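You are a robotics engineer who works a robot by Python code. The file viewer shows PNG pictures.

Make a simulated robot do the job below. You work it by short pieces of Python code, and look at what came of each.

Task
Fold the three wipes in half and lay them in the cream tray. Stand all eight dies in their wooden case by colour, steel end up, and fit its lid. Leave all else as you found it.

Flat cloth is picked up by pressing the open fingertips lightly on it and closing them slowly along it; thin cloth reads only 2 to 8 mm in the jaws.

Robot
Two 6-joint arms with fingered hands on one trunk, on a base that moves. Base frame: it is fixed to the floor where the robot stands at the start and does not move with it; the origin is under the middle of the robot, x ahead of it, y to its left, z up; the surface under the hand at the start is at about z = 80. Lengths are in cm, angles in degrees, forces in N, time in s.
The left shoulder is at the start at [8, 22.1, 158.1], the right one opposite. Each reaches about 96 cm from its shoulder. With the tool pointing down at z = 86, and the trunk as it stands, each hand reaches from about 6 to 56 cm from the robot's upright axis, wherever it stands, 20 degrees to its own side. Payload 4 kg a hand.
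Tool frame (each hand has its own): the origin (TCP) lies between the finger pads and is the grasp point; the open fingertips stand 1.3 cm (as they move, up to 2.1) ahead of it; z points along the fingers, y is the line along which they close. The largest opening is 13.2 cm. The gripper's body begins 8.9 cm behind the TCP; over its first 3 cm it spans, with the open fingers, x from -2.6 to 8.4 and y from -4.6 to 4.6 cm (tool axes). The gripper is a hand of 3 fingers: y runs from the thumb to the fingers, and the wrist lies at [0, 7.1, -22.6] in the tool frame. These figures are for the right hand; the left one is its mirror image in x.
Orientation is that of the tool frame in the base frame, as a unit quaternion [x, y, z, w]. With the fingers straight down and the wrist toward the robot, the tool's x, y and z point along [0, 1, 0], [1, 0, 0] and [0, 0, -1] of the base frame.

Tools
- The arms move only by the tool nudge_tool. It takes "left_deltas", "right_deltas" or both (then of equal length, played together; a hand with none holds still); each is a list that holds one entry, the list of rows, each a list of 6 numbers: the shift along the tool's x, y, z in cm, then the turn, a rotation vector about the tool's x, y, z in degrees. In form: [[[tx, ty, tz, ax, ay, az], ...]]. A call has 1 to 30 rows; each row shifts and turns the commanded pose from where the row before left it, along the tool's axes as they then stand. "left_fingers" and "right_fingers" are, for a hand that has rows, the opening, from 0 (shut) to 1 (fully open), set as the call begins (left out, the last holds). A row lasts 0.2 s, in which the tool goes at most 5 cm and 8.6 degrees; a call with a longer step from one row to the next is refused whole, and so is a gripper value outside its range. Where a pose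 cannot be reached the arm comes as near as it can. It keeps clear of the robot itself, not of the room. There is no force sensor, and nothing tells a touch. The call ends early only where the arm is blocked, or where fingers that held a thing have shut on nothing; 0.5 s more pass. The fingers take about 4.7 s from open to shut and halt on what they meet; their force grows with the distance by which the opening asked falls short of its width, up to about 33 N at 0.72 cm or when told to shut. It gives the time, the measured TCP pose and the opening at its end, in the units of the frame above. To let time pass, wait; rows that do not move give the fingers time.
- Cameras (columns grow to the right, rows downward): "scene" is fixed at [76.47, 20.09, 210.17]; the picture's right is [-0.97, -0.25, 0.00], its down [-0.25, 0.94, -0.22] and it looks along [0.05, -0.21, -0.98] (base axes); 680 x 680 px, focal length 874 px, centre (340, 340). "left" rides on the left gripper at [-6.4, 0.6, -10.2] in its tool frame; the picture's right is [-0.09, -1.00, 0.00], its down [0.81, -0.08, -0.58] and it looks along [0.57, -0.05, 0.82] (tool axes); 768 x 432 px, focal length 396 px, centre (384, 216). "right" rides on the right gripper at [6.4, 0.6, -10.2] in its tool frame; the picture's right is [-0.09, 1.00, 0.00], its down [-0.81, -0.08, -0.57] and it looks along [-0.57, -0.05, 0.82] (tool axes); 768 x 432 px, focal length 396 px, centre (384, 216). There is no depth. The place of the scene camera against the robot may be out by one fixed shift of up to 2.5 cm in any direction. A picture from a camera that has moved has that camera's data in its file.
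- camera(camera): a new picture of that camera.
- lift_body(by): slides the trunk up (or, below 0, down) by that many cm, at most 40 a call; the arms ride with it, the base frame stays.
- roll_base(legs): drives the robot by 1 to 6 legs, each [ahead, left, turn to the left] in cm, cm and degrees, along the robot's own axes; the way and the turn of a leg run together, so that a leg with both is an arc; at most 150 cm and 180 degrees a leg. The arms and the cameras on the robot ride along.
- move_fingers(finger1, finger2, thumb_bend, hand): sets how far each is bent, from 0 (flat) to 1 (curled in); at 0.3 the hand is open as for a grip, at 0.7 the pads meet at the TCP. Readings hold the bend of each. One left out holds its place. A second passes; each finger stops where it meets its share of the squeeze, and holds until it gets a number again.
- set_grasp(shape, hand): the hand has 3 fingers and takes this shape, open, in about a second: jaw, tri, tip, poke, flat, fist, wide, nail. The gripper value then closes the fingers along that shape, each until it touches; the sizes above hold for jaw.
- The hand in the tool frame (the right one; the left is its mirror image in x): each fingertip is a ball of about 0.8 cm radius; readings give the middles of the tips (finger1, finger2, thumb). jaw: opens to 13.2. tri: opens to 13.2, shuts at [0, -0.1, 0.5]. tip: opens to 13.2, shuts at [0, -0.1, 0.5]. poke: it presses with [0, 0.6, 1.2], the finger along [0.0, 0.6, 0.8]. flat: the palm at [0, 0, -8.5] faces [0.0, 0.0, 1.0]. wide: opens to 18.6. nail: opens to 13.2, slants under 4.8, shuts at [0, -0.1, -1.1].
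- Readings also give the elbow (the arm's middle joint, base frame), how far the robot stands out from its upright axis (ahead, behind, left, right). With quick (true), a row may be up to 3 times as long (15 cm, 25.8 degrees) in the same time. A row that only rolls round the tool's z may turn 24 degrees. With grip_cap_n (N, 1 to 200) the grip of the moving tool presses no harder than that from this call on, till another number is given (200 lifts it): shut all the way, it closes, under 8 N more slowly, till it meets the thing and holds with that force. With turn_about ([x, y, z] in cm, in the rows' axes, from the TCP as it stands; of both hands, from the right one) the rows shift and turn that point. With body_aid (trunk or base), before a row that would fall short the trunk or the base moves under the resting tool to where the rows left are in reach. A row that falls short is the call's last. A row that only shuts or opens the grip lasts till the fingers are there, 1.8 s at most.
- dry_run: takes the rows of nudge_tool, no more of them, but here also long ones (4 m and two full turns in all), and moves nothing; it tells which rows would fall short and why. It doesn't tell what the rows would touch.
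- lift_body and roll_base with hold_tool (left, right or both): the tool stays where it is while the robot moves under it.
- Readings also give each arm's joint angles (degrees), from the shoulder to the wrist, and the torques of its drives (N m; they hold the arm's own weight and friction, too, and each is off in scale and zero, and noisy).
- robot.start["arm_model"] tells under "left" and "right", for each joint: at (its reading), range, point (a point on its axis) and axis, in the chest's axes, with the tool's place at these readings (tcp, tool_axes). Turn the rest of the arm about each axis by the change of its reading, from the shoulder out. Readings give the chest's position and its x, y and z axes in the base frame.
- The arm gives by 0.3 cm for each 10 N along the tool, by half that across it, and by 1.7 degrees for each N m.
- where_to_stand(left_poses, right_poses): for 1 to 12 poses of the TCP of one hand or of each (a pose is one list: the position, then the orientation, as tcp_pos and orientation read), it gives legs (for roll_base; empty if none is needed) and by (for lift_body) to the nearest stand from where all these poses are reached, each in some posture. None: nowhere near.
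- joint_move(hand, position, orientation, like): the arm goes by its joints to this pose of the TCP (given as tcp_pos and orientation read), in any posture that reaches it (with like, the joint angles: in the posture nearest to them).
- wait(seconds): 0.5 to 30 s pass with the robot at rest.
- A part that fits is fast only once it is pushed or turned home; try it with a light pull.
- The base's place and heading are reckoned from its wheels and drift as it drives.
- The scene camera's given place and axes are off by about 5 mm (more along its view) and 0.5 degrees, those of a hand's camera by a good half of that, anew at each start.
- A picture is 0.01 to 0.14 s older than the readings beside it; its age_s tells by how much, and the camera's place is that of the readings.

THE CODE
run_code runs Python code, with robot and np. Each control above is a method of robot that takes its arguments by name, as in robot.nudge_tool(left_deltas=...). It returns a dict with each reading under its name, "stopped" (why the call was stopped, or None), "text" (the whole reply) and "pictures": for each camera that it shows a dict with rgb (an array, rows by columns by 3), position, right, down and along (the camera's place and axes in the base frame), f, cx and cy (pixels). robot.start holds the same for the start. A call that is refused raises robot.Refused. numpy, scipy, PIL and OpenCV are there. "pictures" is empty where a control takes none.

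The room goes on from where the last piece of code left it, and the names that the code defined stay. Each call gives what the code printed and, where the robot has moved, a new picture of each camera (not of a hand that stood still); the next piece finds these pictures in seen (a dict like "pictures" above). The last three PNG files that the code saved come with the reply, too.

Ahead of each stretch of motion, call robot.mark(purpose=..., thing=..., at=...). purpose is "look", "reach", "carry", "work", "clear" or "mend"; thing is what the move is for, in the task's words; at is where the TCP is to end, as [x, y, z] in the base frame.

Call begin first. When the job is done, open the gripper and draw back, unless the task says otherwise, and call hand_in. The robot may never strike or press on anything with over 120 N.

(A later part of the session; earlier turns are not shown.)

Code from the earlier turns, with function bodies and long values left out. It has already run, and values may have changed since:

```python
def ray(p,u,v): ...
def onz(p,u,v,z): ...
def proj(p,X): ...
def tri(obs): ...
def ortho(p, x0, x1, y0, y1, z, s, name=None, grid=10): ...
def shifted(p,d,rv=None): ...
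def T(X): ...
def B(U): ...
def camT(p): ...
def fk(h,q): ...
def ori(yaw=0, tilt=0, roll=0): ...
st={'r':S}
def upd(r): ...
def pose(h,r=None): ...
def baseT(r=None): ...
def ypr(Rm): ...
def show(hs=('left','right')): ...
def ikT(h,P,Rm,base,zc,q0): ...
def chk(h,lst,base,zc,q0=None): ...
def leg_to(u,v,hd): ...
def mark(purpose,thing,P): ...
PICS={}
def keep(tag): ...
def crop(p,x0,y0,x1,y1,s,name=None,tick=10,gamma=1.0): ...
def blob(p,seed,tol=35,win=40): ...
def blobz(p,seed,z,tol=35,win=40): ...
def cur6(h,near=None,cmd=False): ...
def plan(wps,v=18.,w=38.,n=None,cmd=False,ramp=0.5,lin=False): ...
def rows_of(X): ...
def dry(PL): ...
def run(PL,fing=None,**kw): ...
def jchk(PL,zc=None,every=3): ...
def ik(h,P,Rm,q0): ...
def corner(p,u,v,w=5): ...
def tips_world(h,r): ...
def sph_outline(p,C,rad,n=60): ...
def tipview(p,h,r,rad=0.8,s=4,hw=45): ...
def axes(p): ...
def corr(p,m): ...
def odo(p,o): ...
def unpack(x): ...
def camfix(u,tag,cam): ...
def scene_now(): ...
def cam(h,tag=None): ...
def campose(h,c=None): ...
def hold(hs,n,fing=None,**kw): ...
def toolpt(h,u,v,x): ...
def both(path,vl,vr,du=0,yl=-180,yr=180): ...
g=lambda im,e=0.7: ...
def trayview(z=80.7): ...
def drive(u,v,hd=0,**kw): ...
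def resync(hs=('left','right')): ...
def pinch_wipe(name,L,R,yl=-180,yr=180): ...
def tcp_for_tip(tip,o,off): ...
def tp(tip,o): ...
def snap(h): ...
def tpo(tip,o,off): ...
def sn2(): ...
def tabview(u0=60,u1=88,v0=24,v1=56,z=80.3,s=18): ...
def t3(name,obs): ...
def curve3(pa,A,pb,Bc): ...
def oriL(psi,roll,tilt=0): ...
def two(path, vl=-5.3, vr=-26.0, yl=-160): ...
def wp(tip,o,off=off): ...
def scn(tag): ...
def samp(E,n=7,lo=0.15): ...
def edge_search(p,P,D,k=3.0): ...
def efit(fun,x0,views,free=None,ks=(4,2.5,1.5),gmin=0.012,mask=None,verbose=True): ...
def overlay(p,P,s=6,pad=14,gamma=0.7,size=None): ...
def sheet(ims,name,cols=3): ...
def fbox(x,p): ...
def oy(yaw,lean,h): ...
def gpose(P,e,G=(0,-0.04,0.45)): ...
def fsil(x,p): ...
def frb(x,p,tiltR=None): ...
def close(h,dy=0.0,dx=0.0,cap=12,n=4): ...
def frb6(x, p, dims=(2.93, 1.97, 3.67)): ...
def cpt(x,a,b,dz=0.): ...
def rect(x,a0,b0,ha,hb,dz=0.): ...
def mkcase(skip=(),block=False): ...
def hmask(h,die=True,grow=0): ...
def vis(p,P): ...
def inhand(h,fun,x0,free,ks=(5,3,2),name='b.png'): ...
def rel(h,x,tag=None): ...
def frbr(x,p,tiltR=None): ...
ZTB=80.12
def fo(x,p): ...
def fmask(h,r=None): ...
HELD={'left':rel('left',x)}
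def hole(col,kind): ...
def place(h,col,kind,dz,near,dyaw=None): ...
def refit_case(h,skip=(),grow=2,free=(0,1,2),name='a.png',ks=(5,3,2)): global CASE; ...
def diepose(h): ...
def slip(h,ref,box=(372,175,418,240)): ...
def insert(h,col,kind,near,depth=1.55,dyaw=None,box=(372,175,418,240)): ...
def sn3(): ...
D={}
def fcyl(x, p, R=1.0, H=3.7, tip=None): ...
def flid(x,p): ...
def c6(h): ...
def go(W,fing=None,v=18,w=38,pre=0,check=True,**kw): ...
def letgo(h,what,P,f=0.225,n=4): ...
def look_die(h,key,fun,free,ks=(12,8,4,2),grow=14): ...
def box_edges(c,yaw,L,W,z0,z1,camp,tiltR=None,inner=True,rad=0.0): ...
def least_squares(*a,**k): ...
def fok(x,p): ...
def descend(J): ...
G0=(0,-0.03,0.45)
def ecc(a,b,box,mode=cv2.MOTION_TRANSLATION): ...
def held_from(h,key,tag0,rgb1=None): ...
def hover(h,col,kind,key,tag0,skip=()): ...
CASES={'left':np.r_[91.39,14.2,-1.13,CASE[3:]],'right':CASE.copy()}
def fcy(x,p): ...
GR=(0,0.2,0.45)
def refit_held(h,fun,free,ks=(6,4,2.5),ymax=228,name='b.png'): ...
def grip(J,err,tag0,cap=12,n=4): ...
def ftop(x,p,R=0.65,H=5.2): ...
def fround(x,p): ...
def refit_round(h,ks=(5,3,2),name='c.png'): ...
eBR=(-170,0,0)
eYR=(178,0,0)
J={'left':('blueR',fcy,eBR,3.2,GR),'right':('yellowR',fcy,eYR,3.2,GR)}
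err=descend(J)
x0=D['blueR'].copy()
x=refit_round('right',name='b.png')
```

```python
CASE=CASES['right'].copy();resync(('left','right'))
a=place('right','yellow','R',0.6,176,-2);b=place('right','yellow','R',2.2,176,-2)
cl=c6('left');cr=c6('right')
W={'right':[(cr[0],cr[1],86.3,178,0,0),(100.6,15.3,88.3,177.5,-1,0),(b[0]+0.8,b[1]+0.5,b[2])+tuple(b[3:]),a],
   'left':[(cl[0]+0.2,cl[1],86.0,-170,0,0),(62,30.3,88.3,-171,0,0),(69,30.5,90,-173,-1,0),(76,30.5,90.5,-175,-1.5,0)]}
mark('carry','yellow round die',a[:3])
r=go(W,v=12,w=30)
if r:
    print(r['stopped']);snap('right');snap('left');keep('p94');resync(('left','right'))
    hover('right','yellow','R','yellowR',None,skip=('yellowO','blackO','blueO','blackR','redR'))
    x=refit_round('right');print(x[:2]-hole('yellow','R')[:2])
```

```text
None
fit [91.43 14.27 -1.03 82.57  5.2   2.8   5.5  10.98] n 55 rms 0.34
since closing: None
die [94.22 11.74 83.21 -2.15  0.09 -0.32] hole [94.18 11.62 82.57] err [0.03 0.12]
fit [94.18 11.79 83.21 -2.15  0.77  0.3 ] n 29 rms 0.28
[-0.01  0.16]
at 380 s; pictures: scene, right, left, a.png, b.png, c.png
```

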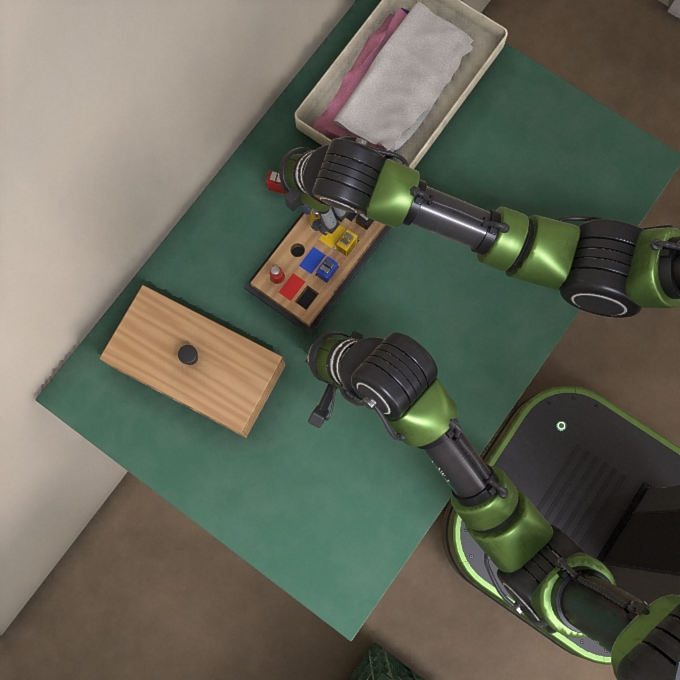

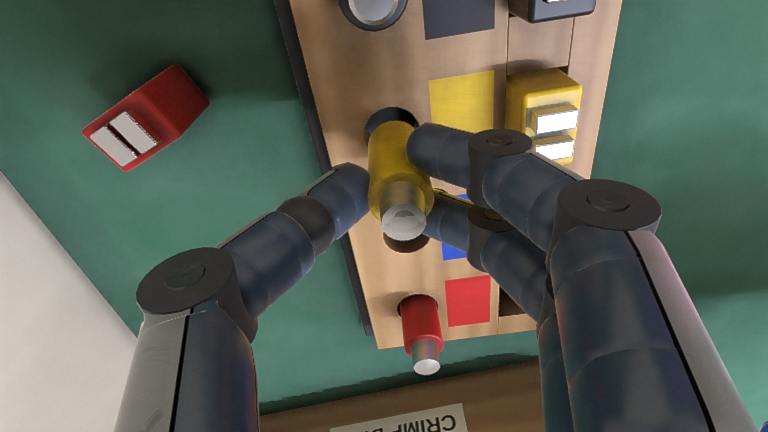

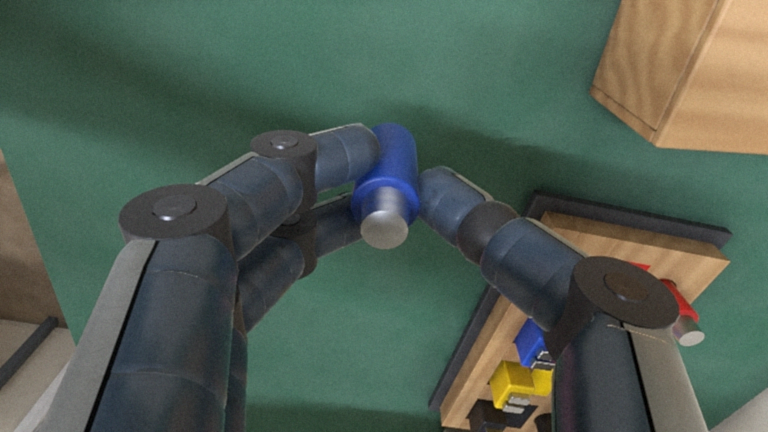

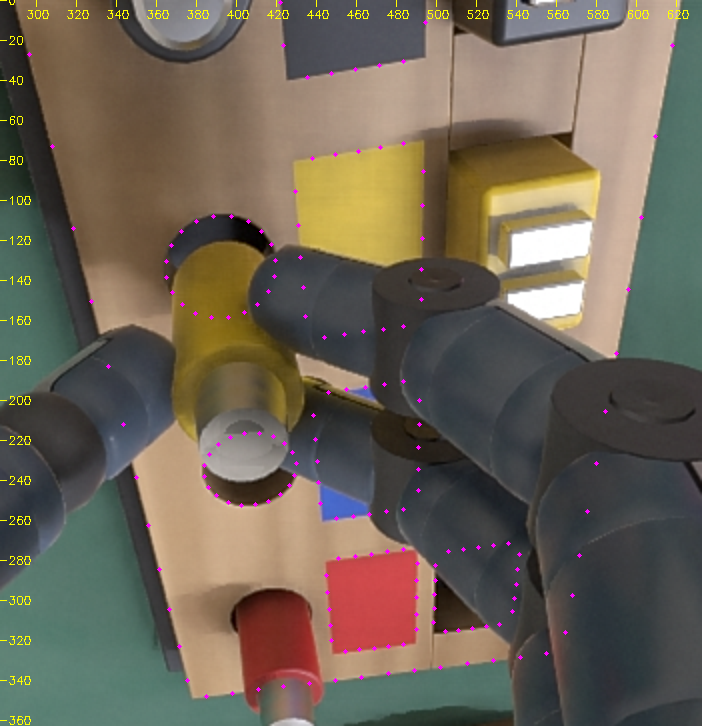

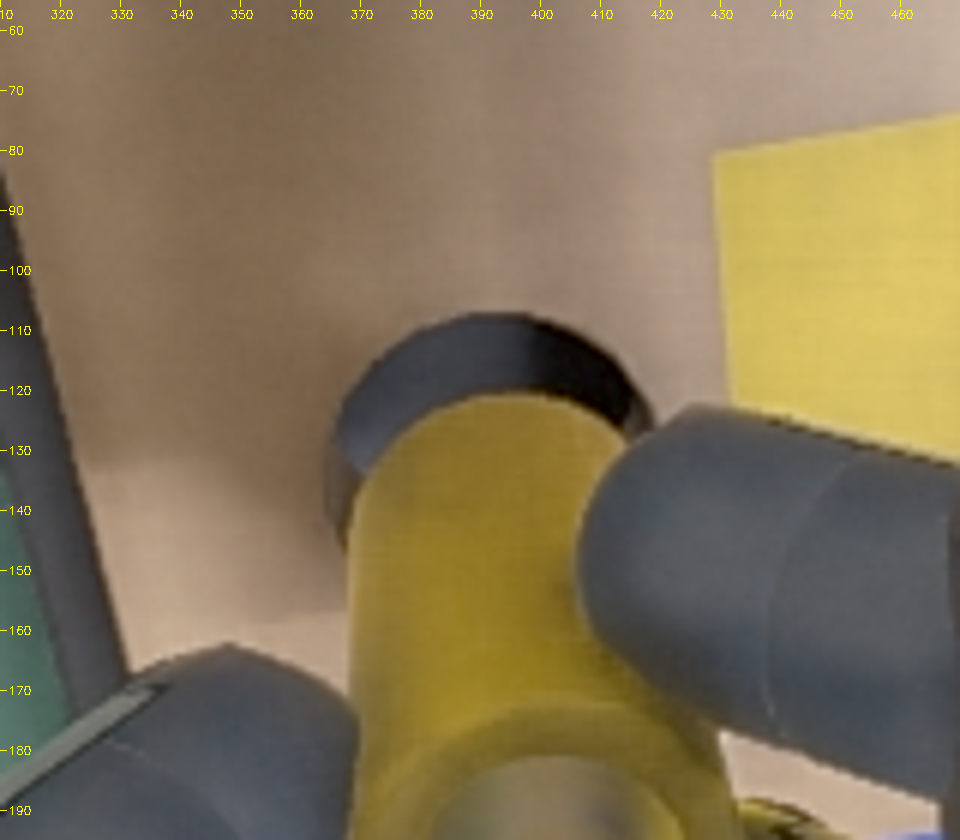

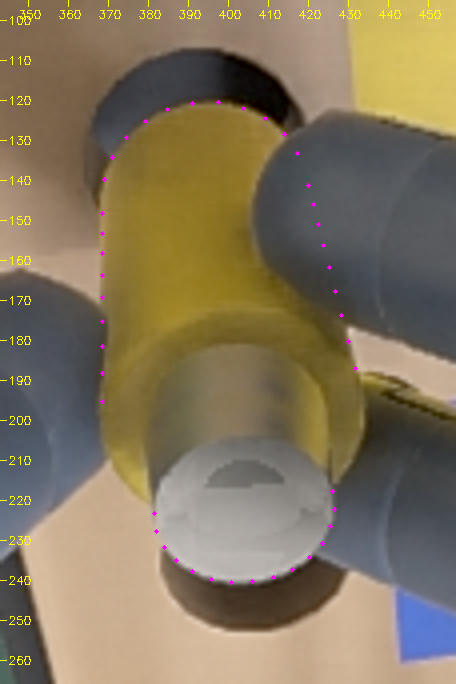

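```python
HELD['right']=rel('right',x)
ok=insert('right','yellow','R',176,depth=1.55,dyaw=-2,box=(335,172,396,240));print(ok)
if ok:
    letgo('right','yellow round die',c6('right')[:3],f=0.215,n=5);snap('right');keep('p95');print(st['r']['right_gripper_width'])
```

```text
stopped None slip (0, 0, 0.87) die [94.2  11.6  81.   -2.16  0.33  0.11] hole [94.18 11.62 82.57]
True
2.69
at 384 s; pictures: scene, right
```

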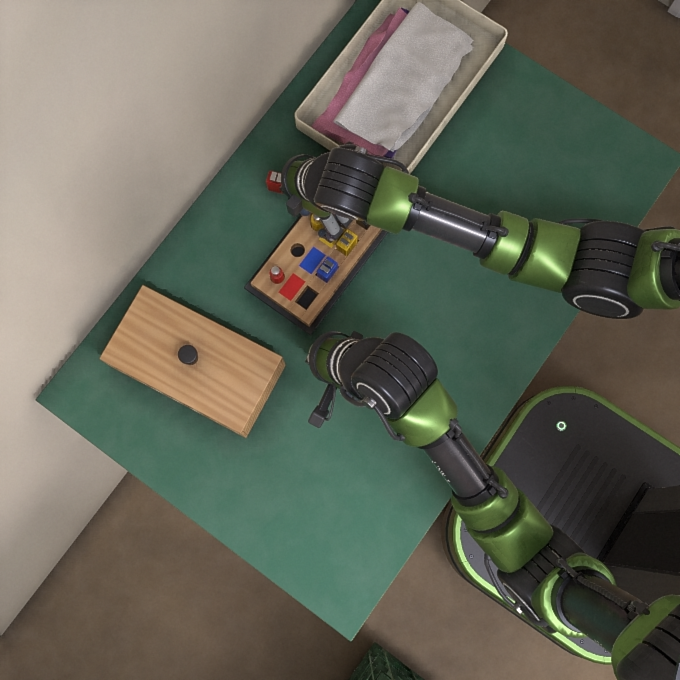

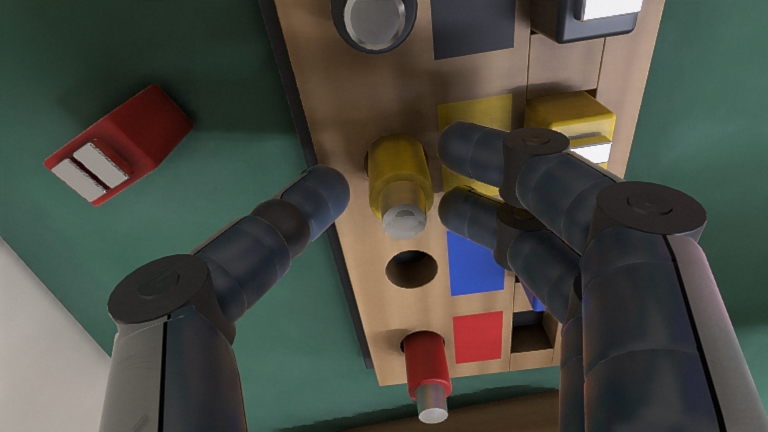

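```python
c=cam('right');crop(c,90,140,400,432,3,'a.png',20,0.7)
print(st['r']['right_fingertips'])
p,Rm=campose('right')
# thumb lies in the tool plane x=0: intersect pixel rays with that plane
def inplane(c,px,xp=0.0,h='right'):
    p,Rm=campose(h,c);d=np.array(c['along'])+np.array(c['right'])*(px[0]-c['cx'])/c['f']+np.array(c['down'])*(px[1]-c['cy'])/c['f']
    o=Rm.T@(np.array(c['position'])-p);d=Rm.T@d;t=(xp-o[0])/d[0];return o+t*d
for px in [(323,192),(280,230),(175,315)]:
    try:print(px,inplane(c,px))
    except Exception as e:print(e)
```

```text
[[1.19, 2.16, 0.49], [-1.21, 2.21, 0.58], [0.01, -2.27, 0.3]]
(323, 192) [ 0.   -1.95  0.53]
(280, 230) [ 0.   -2.93 -1.35]
(175, 315) [ 0.   -4.67 -4.26]
at 384 s; pictures: a.png
```

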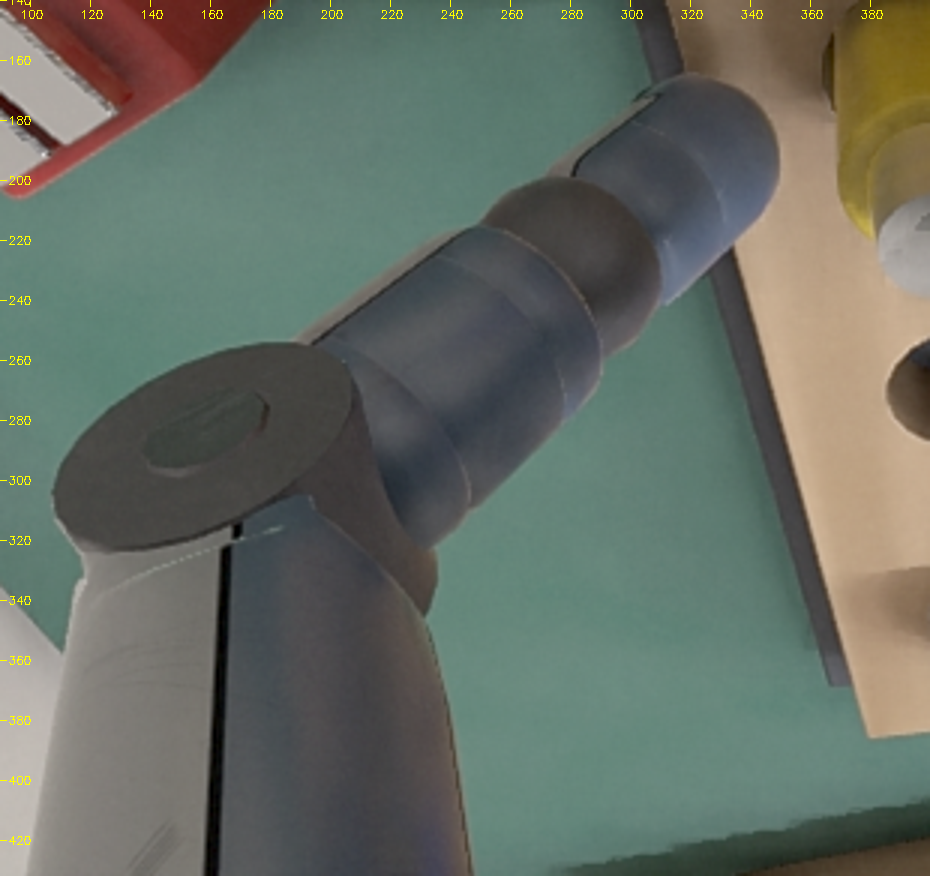

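```python
resync(('right',));cr=c6('right')
c=cam('right');D['redO']=efit(fo,D['redO'],[PICS['p94']['right'],c],free=[0,1,3],ks=(6,4,2))
x=D['redO'];eRO=oy(x[3]+90,18,'right');print(eRO)
pre=gpose((x[0],x[1],86.6),eRO,G0);gr=gpose((x[0],x[1],ZTB+2.85),eRO,G0)
print(chk('right',[(pre[:3],pre[3:]),(gr[:3],gr[3:])]) if False else '')
em=oy(146,9,'right')
W={'right':[(cr[0],cr[1],87.0)+tuple(cr[3:]),(95.2,11.3,89.0)+tuple(oy(172,2,'right')),(99.6,10.2,89.2)+tuple(em),pre]}
PL=plan({'right':W['right']+[gr]},v=12,w=36,cmd=True);print(len(PL['right']));print(robot.dry_run(right_deltas=[rows_of(PL['right'])[:30]])['text'])
```

```text
fit [103.45   9.4   80.12  20.09   0.     0.  ] n 40 rms 0.37
[111.03  16.87   6.37]

16
every row is in reach
right fingertips at the last pose, as now bent (base frame): [[99.1, -25.0, 82.6], [101.4, -25.0, 83.3], [100.2, -29.5, 83.1]]
at 384 s; pictures: scene
```

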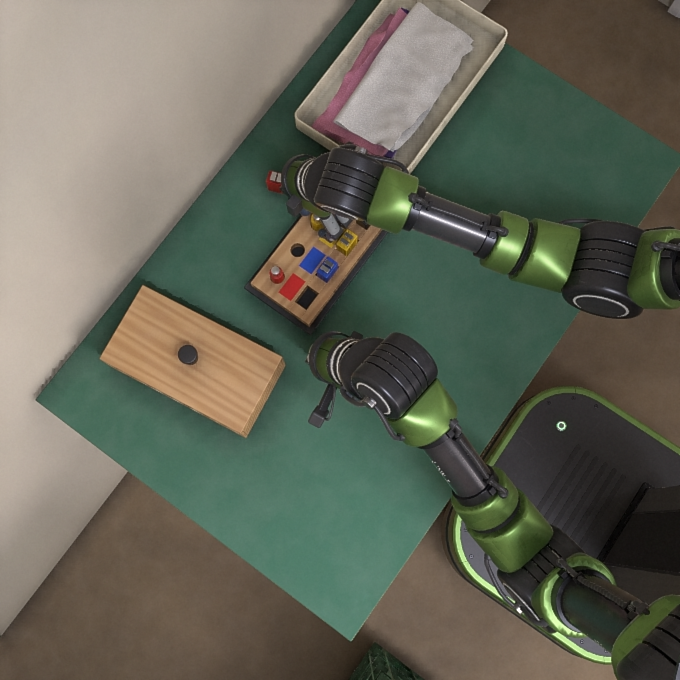

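```python
def WRO(ln):
    x=D['redO'];e=oy(x[3]+90,ln,'right');pre=gpose((x[0],x[1],86.6),e,G0);gr=gpose((x[0],x[1],ZTB+2.85),e,G0)
    return e,[(cr[0],cr[1],87.0)+tuple(cr[3:]),(95.2,11.3,89.0)+tuple(oy(172,2,'right')),(99.6,10.2,89.2)+tuple(oy(146,ln/2,'right')),pre],gr
okl=[]
for ln in (10,12,14,16,18):
    e,Wr,gr=WRO(ln);up=gpose((x[0]-1.0,x[1],88.5),e,G0)
    PL=plan({'right':Wr+[gr]},v=12,w=36,cmd=True);t=robot.dry_run(right_deltas=[rows_of(PL['right'])[:30]])['text'];print(ln,t[:160].replace('\n',' | '))
    if 'every row' in t:okl.append(ln)
print(okl)
```

```text
10 right hand would fall short: row 13, 14 (row 13: the arm is stretched; short by 2.1 cm and 1.0 degrees; the last pose is in reach with the trunk moved by -5.0 c
12 right hand would fall short: row 13, 14 (row 13: the arm is stretched; short by 0.3 cm and 0.0 degrees; the last pose is in reach with the trunk moved by -5.0 c
14 right hand would fall short: row 15 (row 15: the arm is stretched; short by 0.4 cm and 0.0 degrees; the last pose is in reach with the trunk moved by -5.0 cm; w
16 every row is in reach | right fingertips at the last pose, as now bent (base frame): [[99.1, -25.0, 82.6], [101.4, -25.0, 83.2], [100.2, -29.5, 83.1]]
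18 every row is in reach | right fingertips at the last pose, as now bent (base frame): [[99.1, -25.0, 82.6], [101.4, -25.0, 83.3], [100.2, -29.5, 83.1]]
[16, 18]
at 384 s; pictures: scene
```

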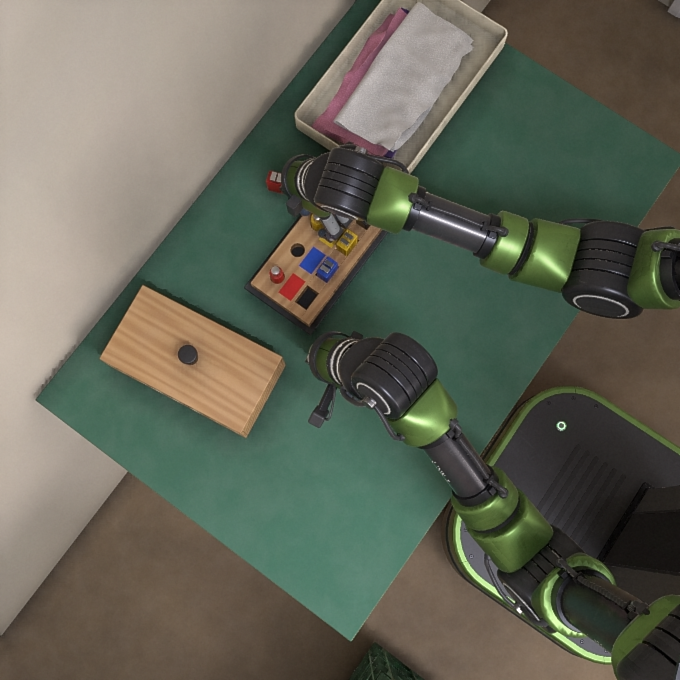

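```python
eRO,Wr,gr=WRO(17)
mark('reach','red oblong die',gr[:3])
r=go({'right':Wr},v=13,w=36)
print(r['stopped']);snap('right');keep('p96');resync(('right',))
sheet([look_die('right','redO',fo,[0,1,3],ks=(8,4,2))],'a.png');print(c6('right'),st['r']['right_gripper_width'])
```

```text
None
fit [103.42   9.43  80.12  24.73   0.     0.  ] n 29 rms 0.62
(np.float64(103.38586977500383), np.float64(9.399625341307043), np.float64(86.98649470919628), np.float64(111.0700250619954), np.float64(15.713270676125692), np.float64(5.842201484584865)) 2.69
at 387 s; pictures: scene, right, a.png
```

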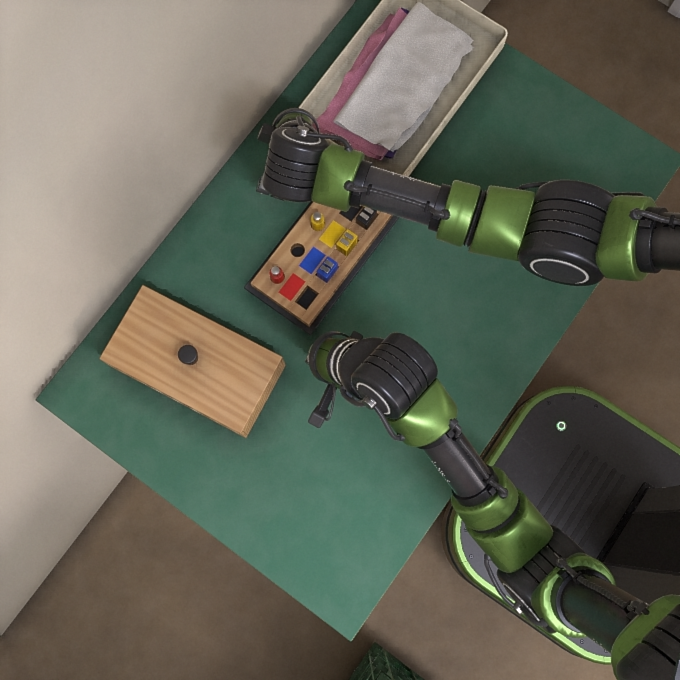

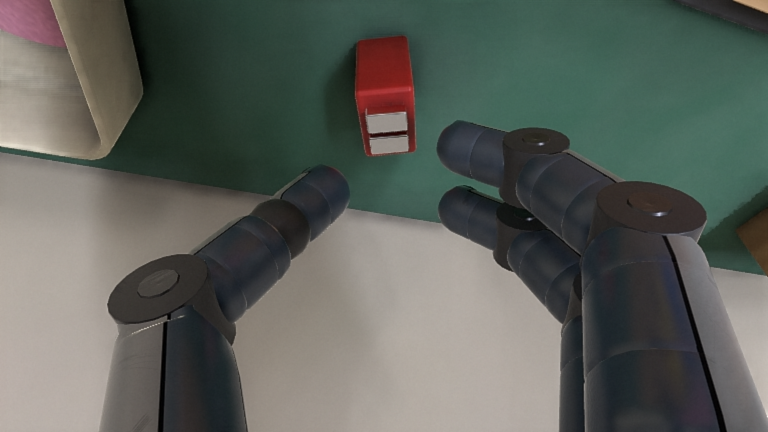

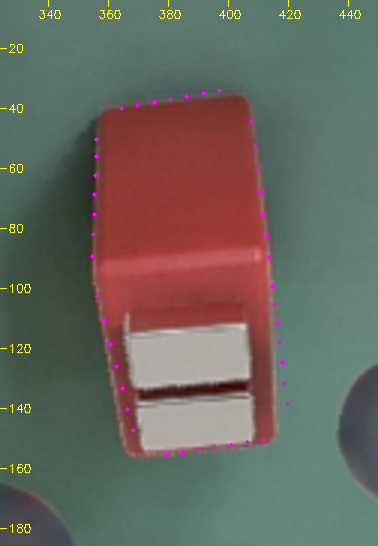

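```python
x0=np.array([103.45,9.41,80.12,20.3,0,0])
vs=[PICS[t]['right'] for t in ('p94','p95','p96')]
x=efit(fo,x0,vs,free=[0,1,3],ks=(3,2,1.5));x1=efit(fo,x0,vs[2:],free=[0,1,3],ks=(2.5,2,1.5))
sheet([overlay(c,fo(x,c)[0],size=500,pad=20) for c in vs],'a.png')
c=vs[2]
for px in [(366,154),(416,150),(357,94),(412,88)]:print(onz(c,px,83.72))
```

```text
fit [103.48   9.34  80.12  19.02   0.     0.  ] n 20 rms 0.45
fit [103.46   9.41  80.12  21.56   0.     0.  ] n 10 rms 0.36
Traceback (most recent call last):
  File "code180", line 6, in <module>
    for px in [(366,154),(416,150),(357,94),(412,88)]:print(onz(c,px,83.72))
                                                            ~~~^^^^^^^^^^^^
TypeError: onz() missing 1 required positional argument: 'z'
at 387 s; pictures: a.png
```

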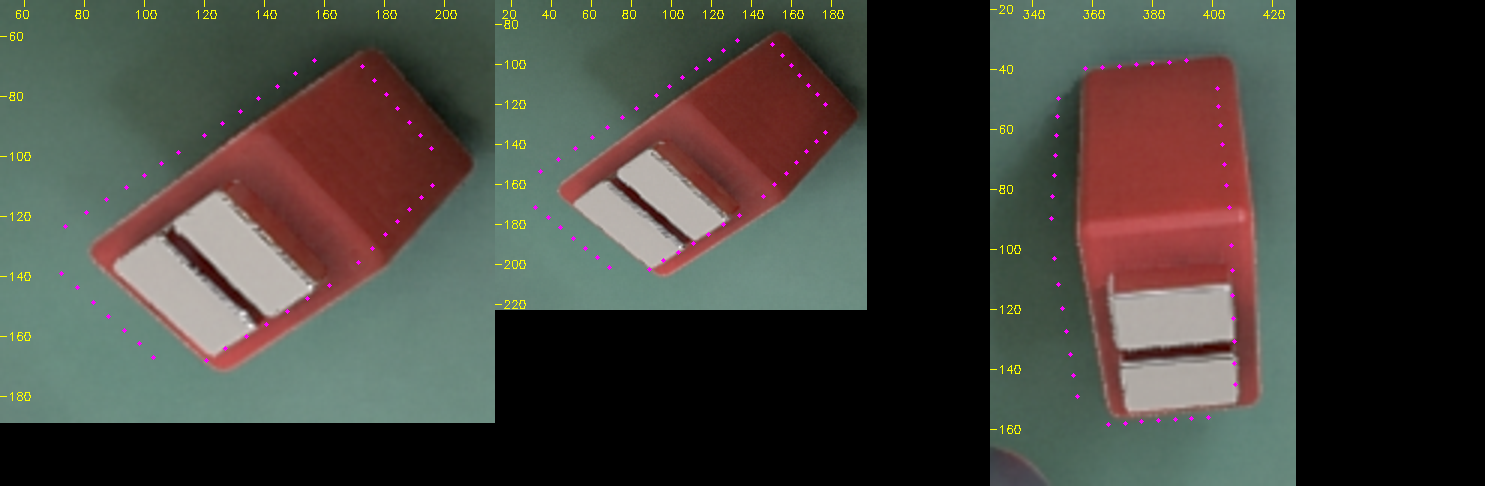

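```python
vs=[cam('right',t) for t in ('p94','p95','p96')]
x=efit(fo,x0,vs,free=[0,1,3],ks=(6,4,2,1.5));x1=efit(fo,x,vs[2:],free=[0,1,3],ks=(2.5,2,1.5))
sheet([overlay(c,fo(x,c)[0],size=500,pad=20) for c in vs],'a.png')
c=vs[2]
for px in [(366,154),(416,150),(357,94),(412,88)]:print(onz(c,*px,83.72))
```

```text
fit [103.44   9.41  80.12  20.82   0.     0.  ] n 94 rms 0.47
fit [103.49   9.36  80.12  19.87   0.     0.  ] n 35 rms 0.27
[105.01   8.91  83.72]
[104.35  10.75  83.72]
[102.44   8.01  83.72]
[101.77   9.73  83.72]
at 387 s; pictures: a.png
```

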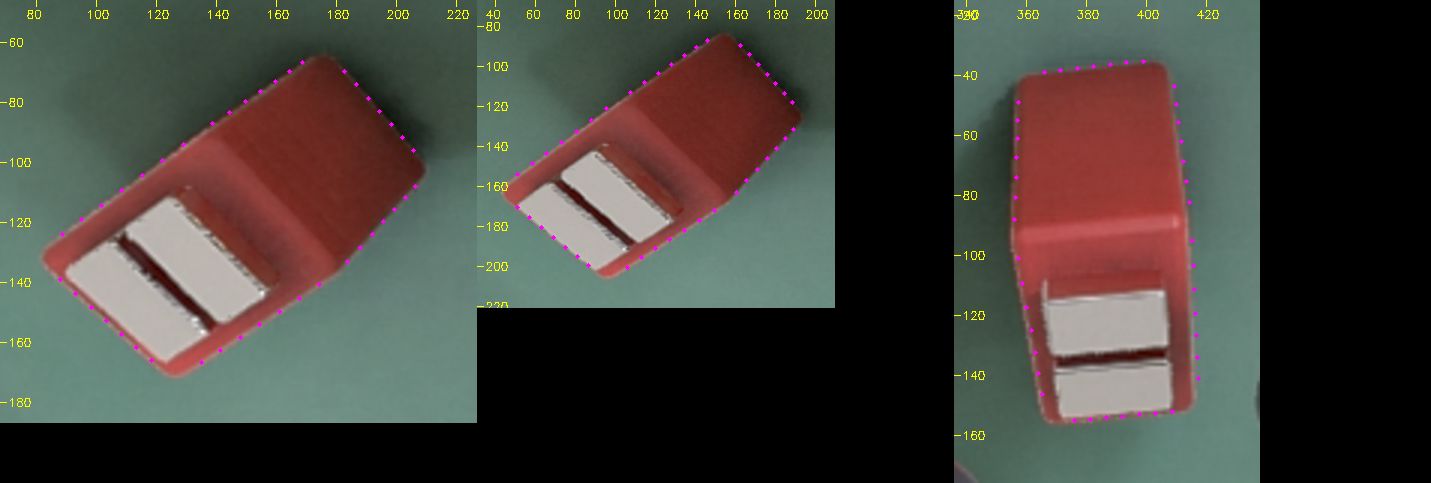

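```python
D['redO']=np.array([103.47,9.38,80.12,20.1,0,0]);eRO=oy(110.1,17,'right')
J={'right':('redO',fo,eRO,2.8,G0)}
err=descend(J);keep('p97')
```

```text
fit [103.47   9.36  80.12  19.84   0.     0.  ] n 33 rms 0.48
right centring error [-0.06  0.    0.11] tool [103.25   9.31  83.44] [111.12  16.04   6.11]
at 390 s; pictures: scene, right, a.png
```

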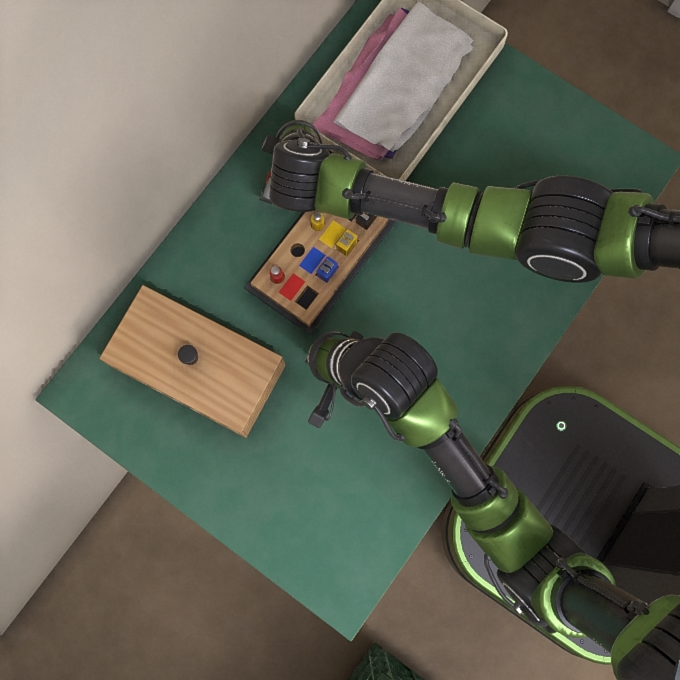

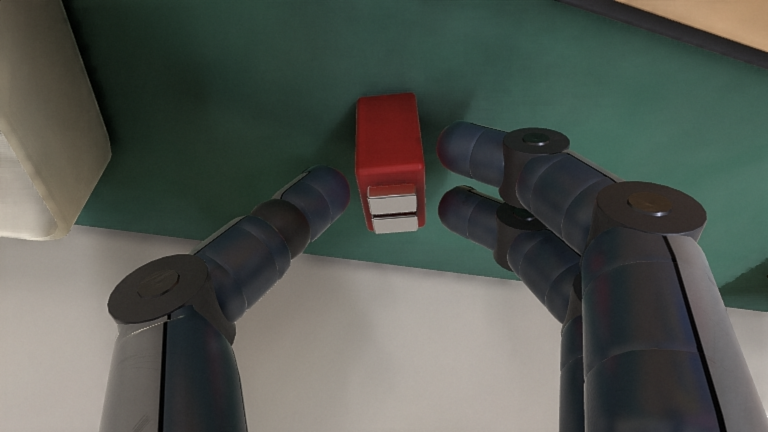

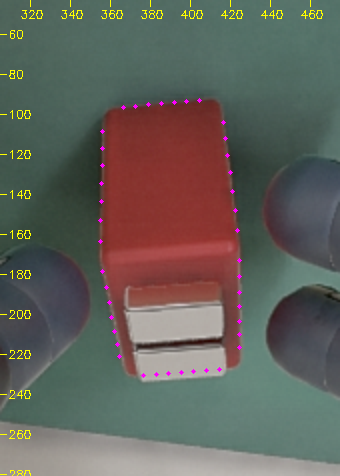

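```python
grip(J,err,'p97',cap=12);keep('p98')
x=refit_held('right',fo,[0,1,3,4],name='c.png');print(diepose('right'))
```

```text
right width 1.73 [[1.23, 1.54, 0.53], [-1.22, 1.61, 0.46], [0.03, -1.6, 0.36]]
right redO foot px [ 1.21 -1.1 ] 0.916 top px [4.25 3.03] -0.47 0.984 | tilt [-1.74  2.45] dyaw 0.8 in tool [0.8  0.04 3.23]
fit [103.58   9.34  80.    19.73  -2.23   0.  ] n 25 rms 0.67
[103.5    9.38  80.    20.59  -1.76   2.54]
at 391 s; pictures: scene, right, b.png, c.png
```

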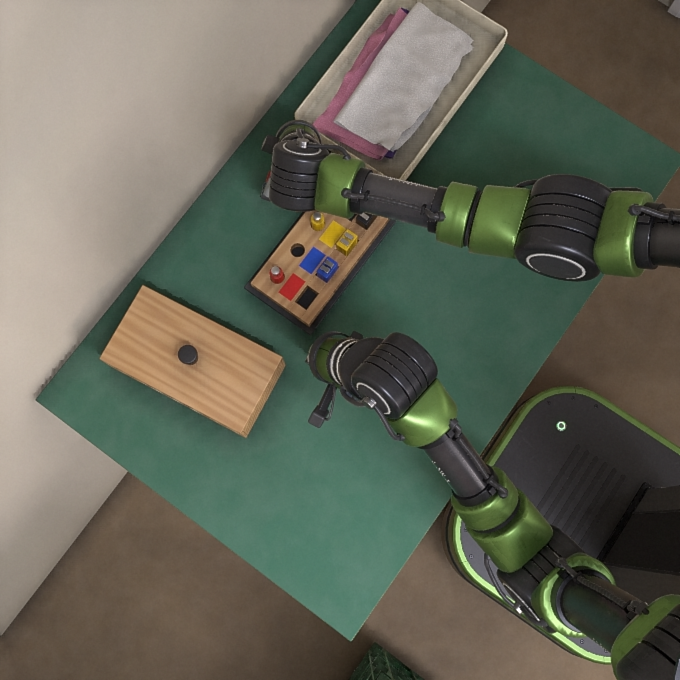

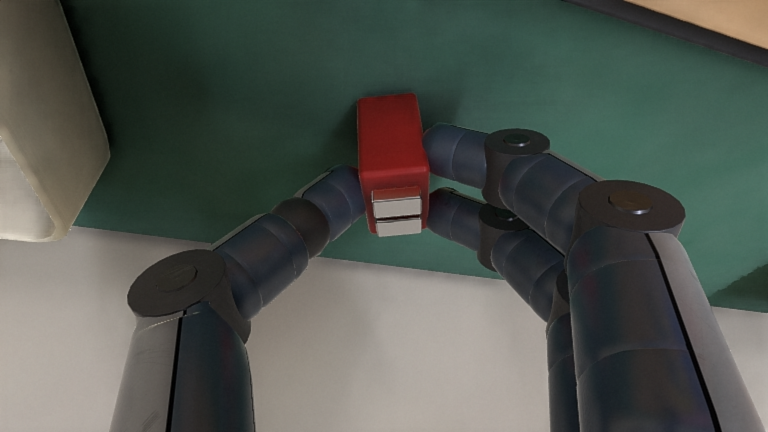

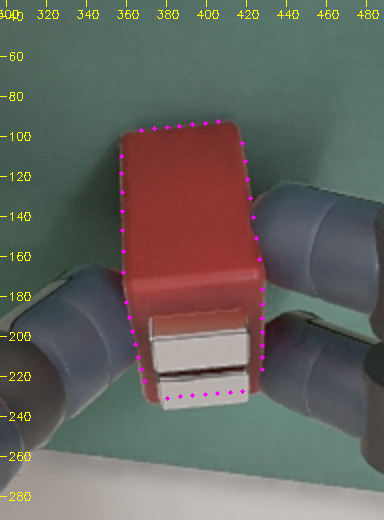

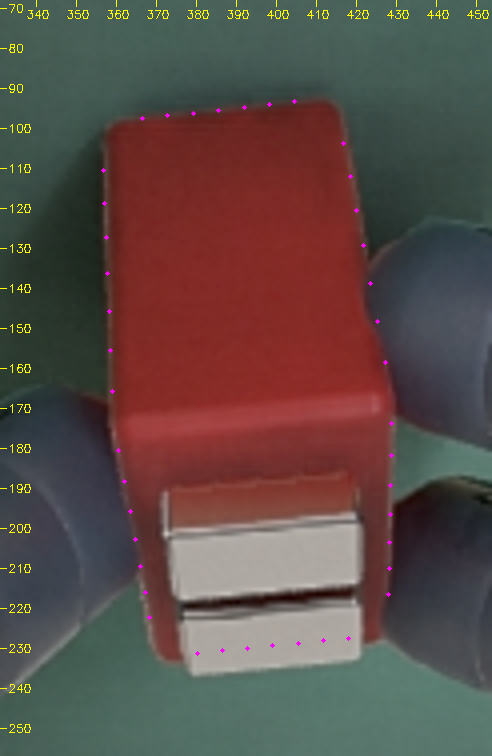

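```python
c0=cam('right','p97');c1=cam('right','p98');x=D['redO'];ax=np.array([np.cos(np.radians(x[3])),np.sin(np.radians(x[3])),0])
F=x[:3]-1.5*ax;S=x[:3]+[0,0,4.2]
pf=proj(c0,F)+[1.21,-1.1];ps=proj(c0,S)+[4.25,3.03]
for dz in (0,0.04,0.08):
    F1=onz(c1,*pf,F[2]+dz);S1=onz(c1,*ps,S[2]+dz);dd=(S1-S)-(F1-F);print(dz,F1-F,S1-S,'tilt',np.degrees(-dd[1]/4.2),np.degrees(dd[0]/4.2))
print(campose('right',c0)[0],campose('right',c1)[0])
```

```text
0 [-0.05 -0.02  0.  ] [0.05 0.09 0.  ] tilt -1.5655519134131004 1.3348560115237185
0.04 [-0.07 -0.03  0.04] [0.   0.08 0.04] tilt -1.4487437156196545 1.0103751900281834
0.08 [-0.1  -0.04  0.08] [-0.05  0.06  0.08] tilt -1.331935517826257 0.6858943685324549
[103.24   9.    83.71] [103.33   8.98  83.59]
at 391 s; pictures: none, as the robot has not moved
```

```python
HELD['right']=rel('right',np.array([103.42,9.34,80.13,20.4,-1.5,1.2]))
CASE=CASES['right'].copy();resync(('right',));cr=c6('right')
a=place('right','red','O',0.6,179);b=place('right','red','O',3.4,179);print(np.array(a),hole('red','O'))
e0=np.array(cr[3:]);ea=np.array(a[3:])
W={'right':[(cr[0]-0.2,cr[1]+0.1,86.2)+tuple(e0),(101.3,11.0,89.9)+tuple(oy(120,17,'right')),(95.5,16.3,91.0)+tuple(oy(150,17,'right')),(b[0]+0.7,b[1]-0.6,b[2]+0.3)+tuple(oy(176,17,'right')),a]}
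PL=plan(W,v=13,w=36,cmd=True);X=PL['right'];print(len(X))
t_,R_=HELD['right']
print(robot.dry_run(right_deltas=[rows_of(X)[:30]])['text'])
for q in X:
    try:
        print(np.round(q,1))
    except Exception as e: print(e);break
```

```text
[ 88.83  21.94  86.34 178.52  -0.58  18.71] [88.76 22.12 82.57]
16
every row is in reach
right fingertips at the last pose, as now bent (base frame): [[89.1, -10.5, 85.6], [90.0, -8.4, 86.4], [92.5, -10.7, 86.1]]
[103.3   9.3  83.3 111.1  16.    6.1]
[103.3   9.3  83.8 111.1  16.    6.1]
[103.2   9.3  85.3 111.1  16.    6.1]
[102.8   9.7  87.6 112.7  15.8   6.5]
[101.7  10.6  89.6 118.9  15.    8.1]
[100.4  11.8  90.2 125.9  13.9   9.8]
[ 99.1  13.   90.6 132.9  12.5  11.5]
[ 97.8  14.2  90.9 139.8  11.1  13. ]
[ 96.4  15.5  91.  146.6   9.5  14.2]
[ 95.   16.7  91.  153.4   7.8  15.1]
[ 93.5  18.   90.8 160.2   6.2  15.6]
[ 91.9  19.4  90.5 166.9   4.4  15.9]
[ 90.3  20.7  89.9 173.5   2.3  16.5]
[ 89.1  21.7  88.3 177.6   0.3  17.7]
[ 88.9  21.9  86.8 178.4  -0.4  18.4]
[ 88.8  21.9  86.3 178.5  -0.6  18.7]
at 391 s; pictures: scene
```

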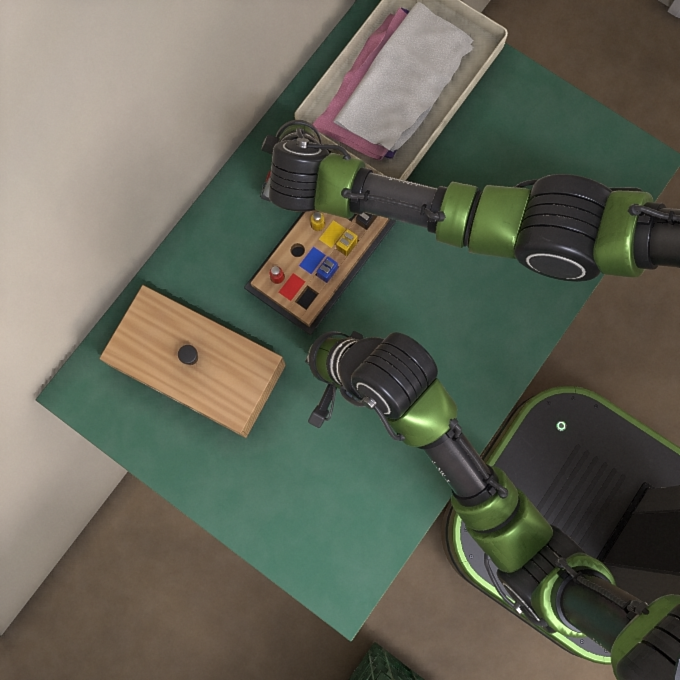

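```python
mark('carry','red oblong die',a[:3])
r=go(W,v=13,w=36)
if r:
    print(r['stopped']);snap('right');keep('p99');resync(('right',))
    hover('right','red','O','redO',None,skip=('yellowO','blackO','blueO','blackR','redR','yellowR'))
    print(slip('right',PICS['p98']['right']['rgb'],(346,186,396,238)))
    x=refit_held('right',fo,[0,1,3,5],name='c.png');print(x[:2]-hole('red','O')[:2],CASE[2])
```

```text
None
fit [91.53 14.3  -0.76 82.57  5.2   2.8   5.5  10.98] n 41 rms 0.48
since closing: None
die [88.8  22.25 83.19 88.69 -0.03  0.1 ] hole [88.84 22.14 82.57] err [-0.04  0.12]
(0, -1, 0.96)
fit [88.85 22.27 83.19 87.2   0.   -0.8 ] n 25 rms 0.41
[0.02 0.13] -0.7565698331643069
at 396 s; pictures: scene, right, a.png, b.png, c.png
```

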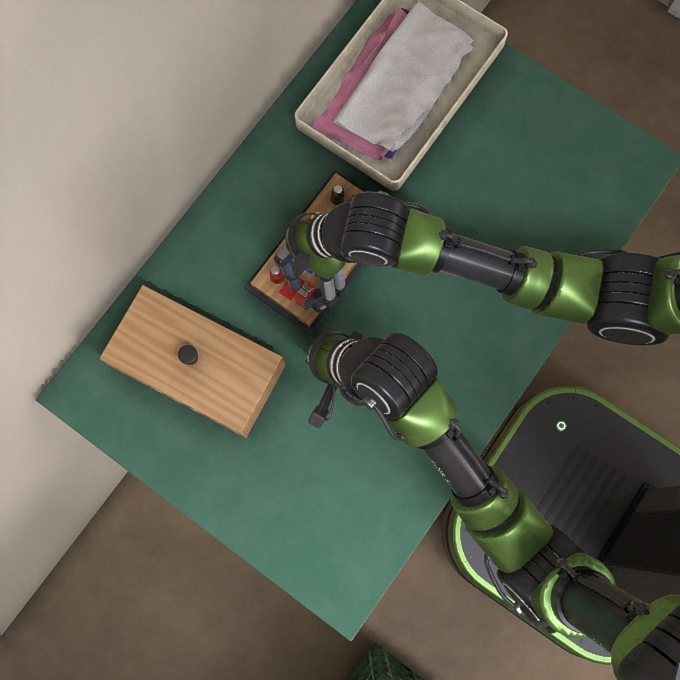

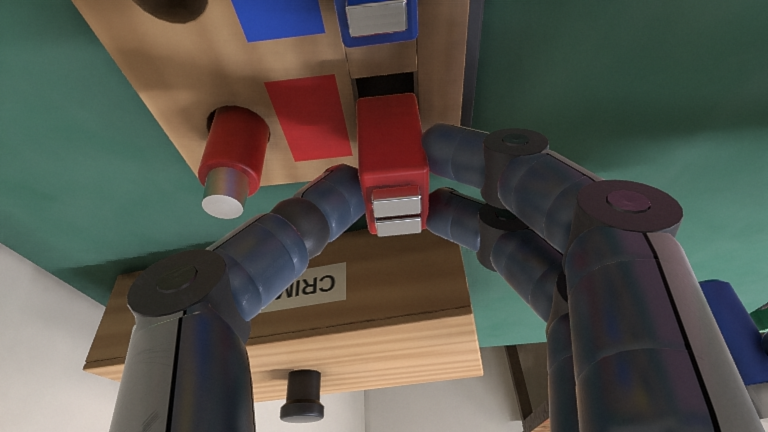

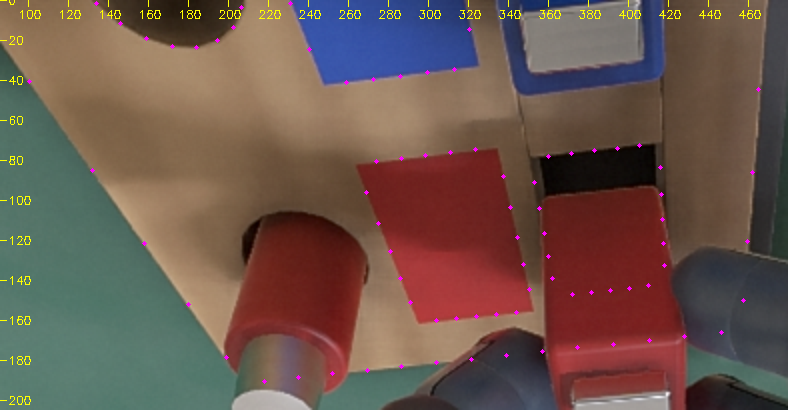

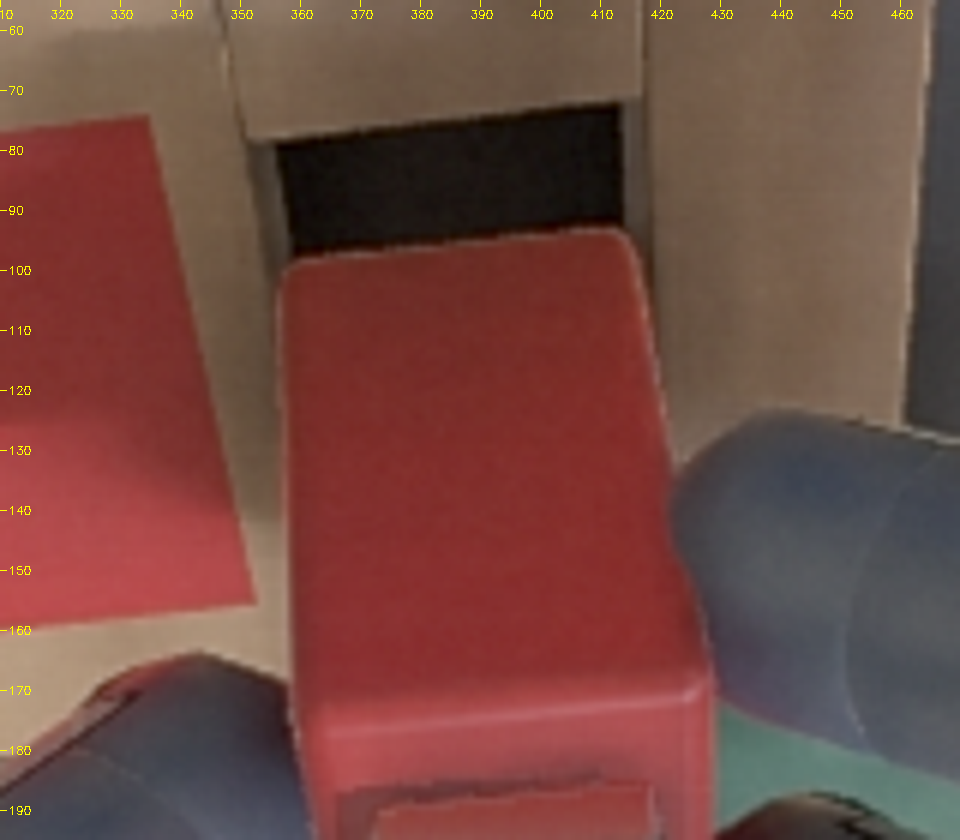

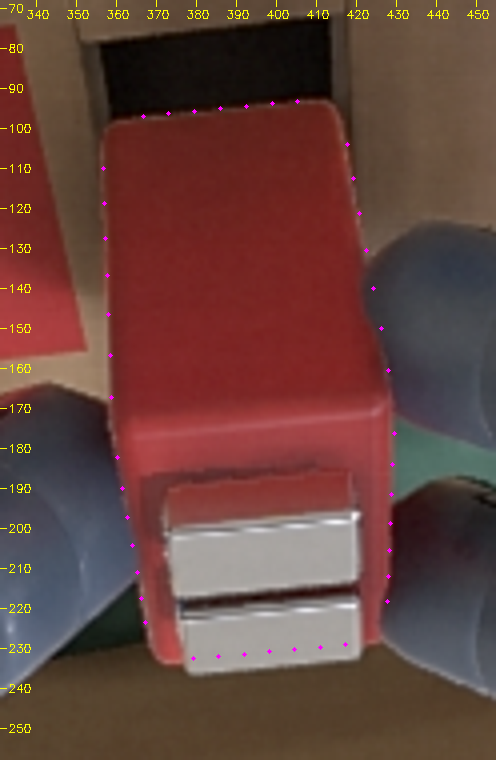

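```python
HELD['right']=rel('right',np.array([88.83,22.26,83.19,88.7,0.0,-0.3]))
ok=insert('right','red','O',179,depth=1.42,box=(346,186,396,238));print(ok)
if ok:
    letgo('right','red oblong die',c6('right')[:3],f=0.21,n=4);snap('right');keep('p100');print(st['r']['right_gripper_width'])
```

```text
stopped None slip (0, 0, 0.99) die [88.9  22.14 81.18 89.2  -0.04 -0.22] hole [88.84 22.14 82.57]
True
2.75
at 399 s; pictures: scene, right
```

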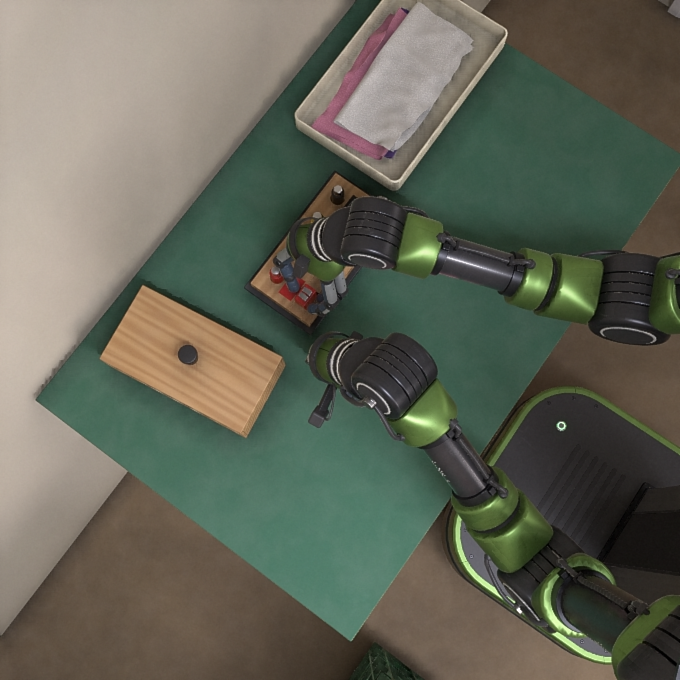

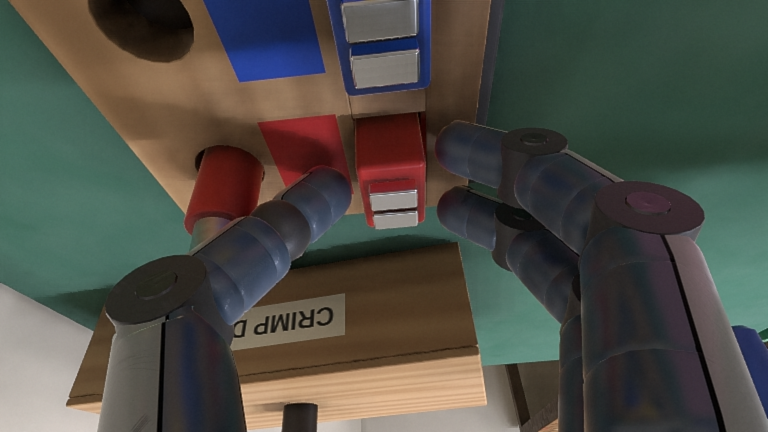

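```python
resync(('left','right'));cr=c6('right');cl=c6('left')
x=refit_round('left',name='c.png');HELD['left']=rel('left',x)
CASE=CASES['left'].copy();a=place('left','blue','R',0.6,-176,-7);b=place('left','blue','R',3.6,-176,-7)
print(np.array(a))
ePK=oy(122,26,'right');PK=(75,-0.5,88.5)+tuple(ePK)
W={'right':[(cr[0],cr[1]-0.15,88.8)+tuple(cr[3:]),(84,13,91)+tuple(oy(160,20,'right')),(78.5,4.5,90.3)+tuple(oy(138,23,'right')),(75.6,0.4,88.9)+tuple(oy(125,25.5,'right')),PK],
   'left':[cl,(80,29,91)+tuple(cl[3:]),(87.5,23,91.3)+tuple(a[3:]),(b[0]-0.7,b[1]+0.55,b[2])+tuple(a[3:]),a]}
PL=plan(W,v=15,w=36,cmd=True);print(len(PL['left']))
print(robot.dry_run(**{h+'_deltas':[rows_of(X)[:30]] for h,X in PL.items()})['text'])
```

```text
fit [75.87 30.28 87.02 -5.07 -0.76  0.04] n 30 rms 0.24
[  94.39   16.82   86.79 -176.83   -1.22    0.9 ]
17
every row is in reach
left fingertips at the last pose, as now bent (base frame): [[93.5, -15.6, 86.4], [92.7, -17.9, 86.3], [95.7, -17.6, 86.4]]
right fingertips at the last pose, as now bent (base frame): [[68.8, -24.7, 87.7], [71.0, -24.1, 88.6], [70.7, -28.7, 88.3]]
at 399 s; pictures: scene, c.png
```

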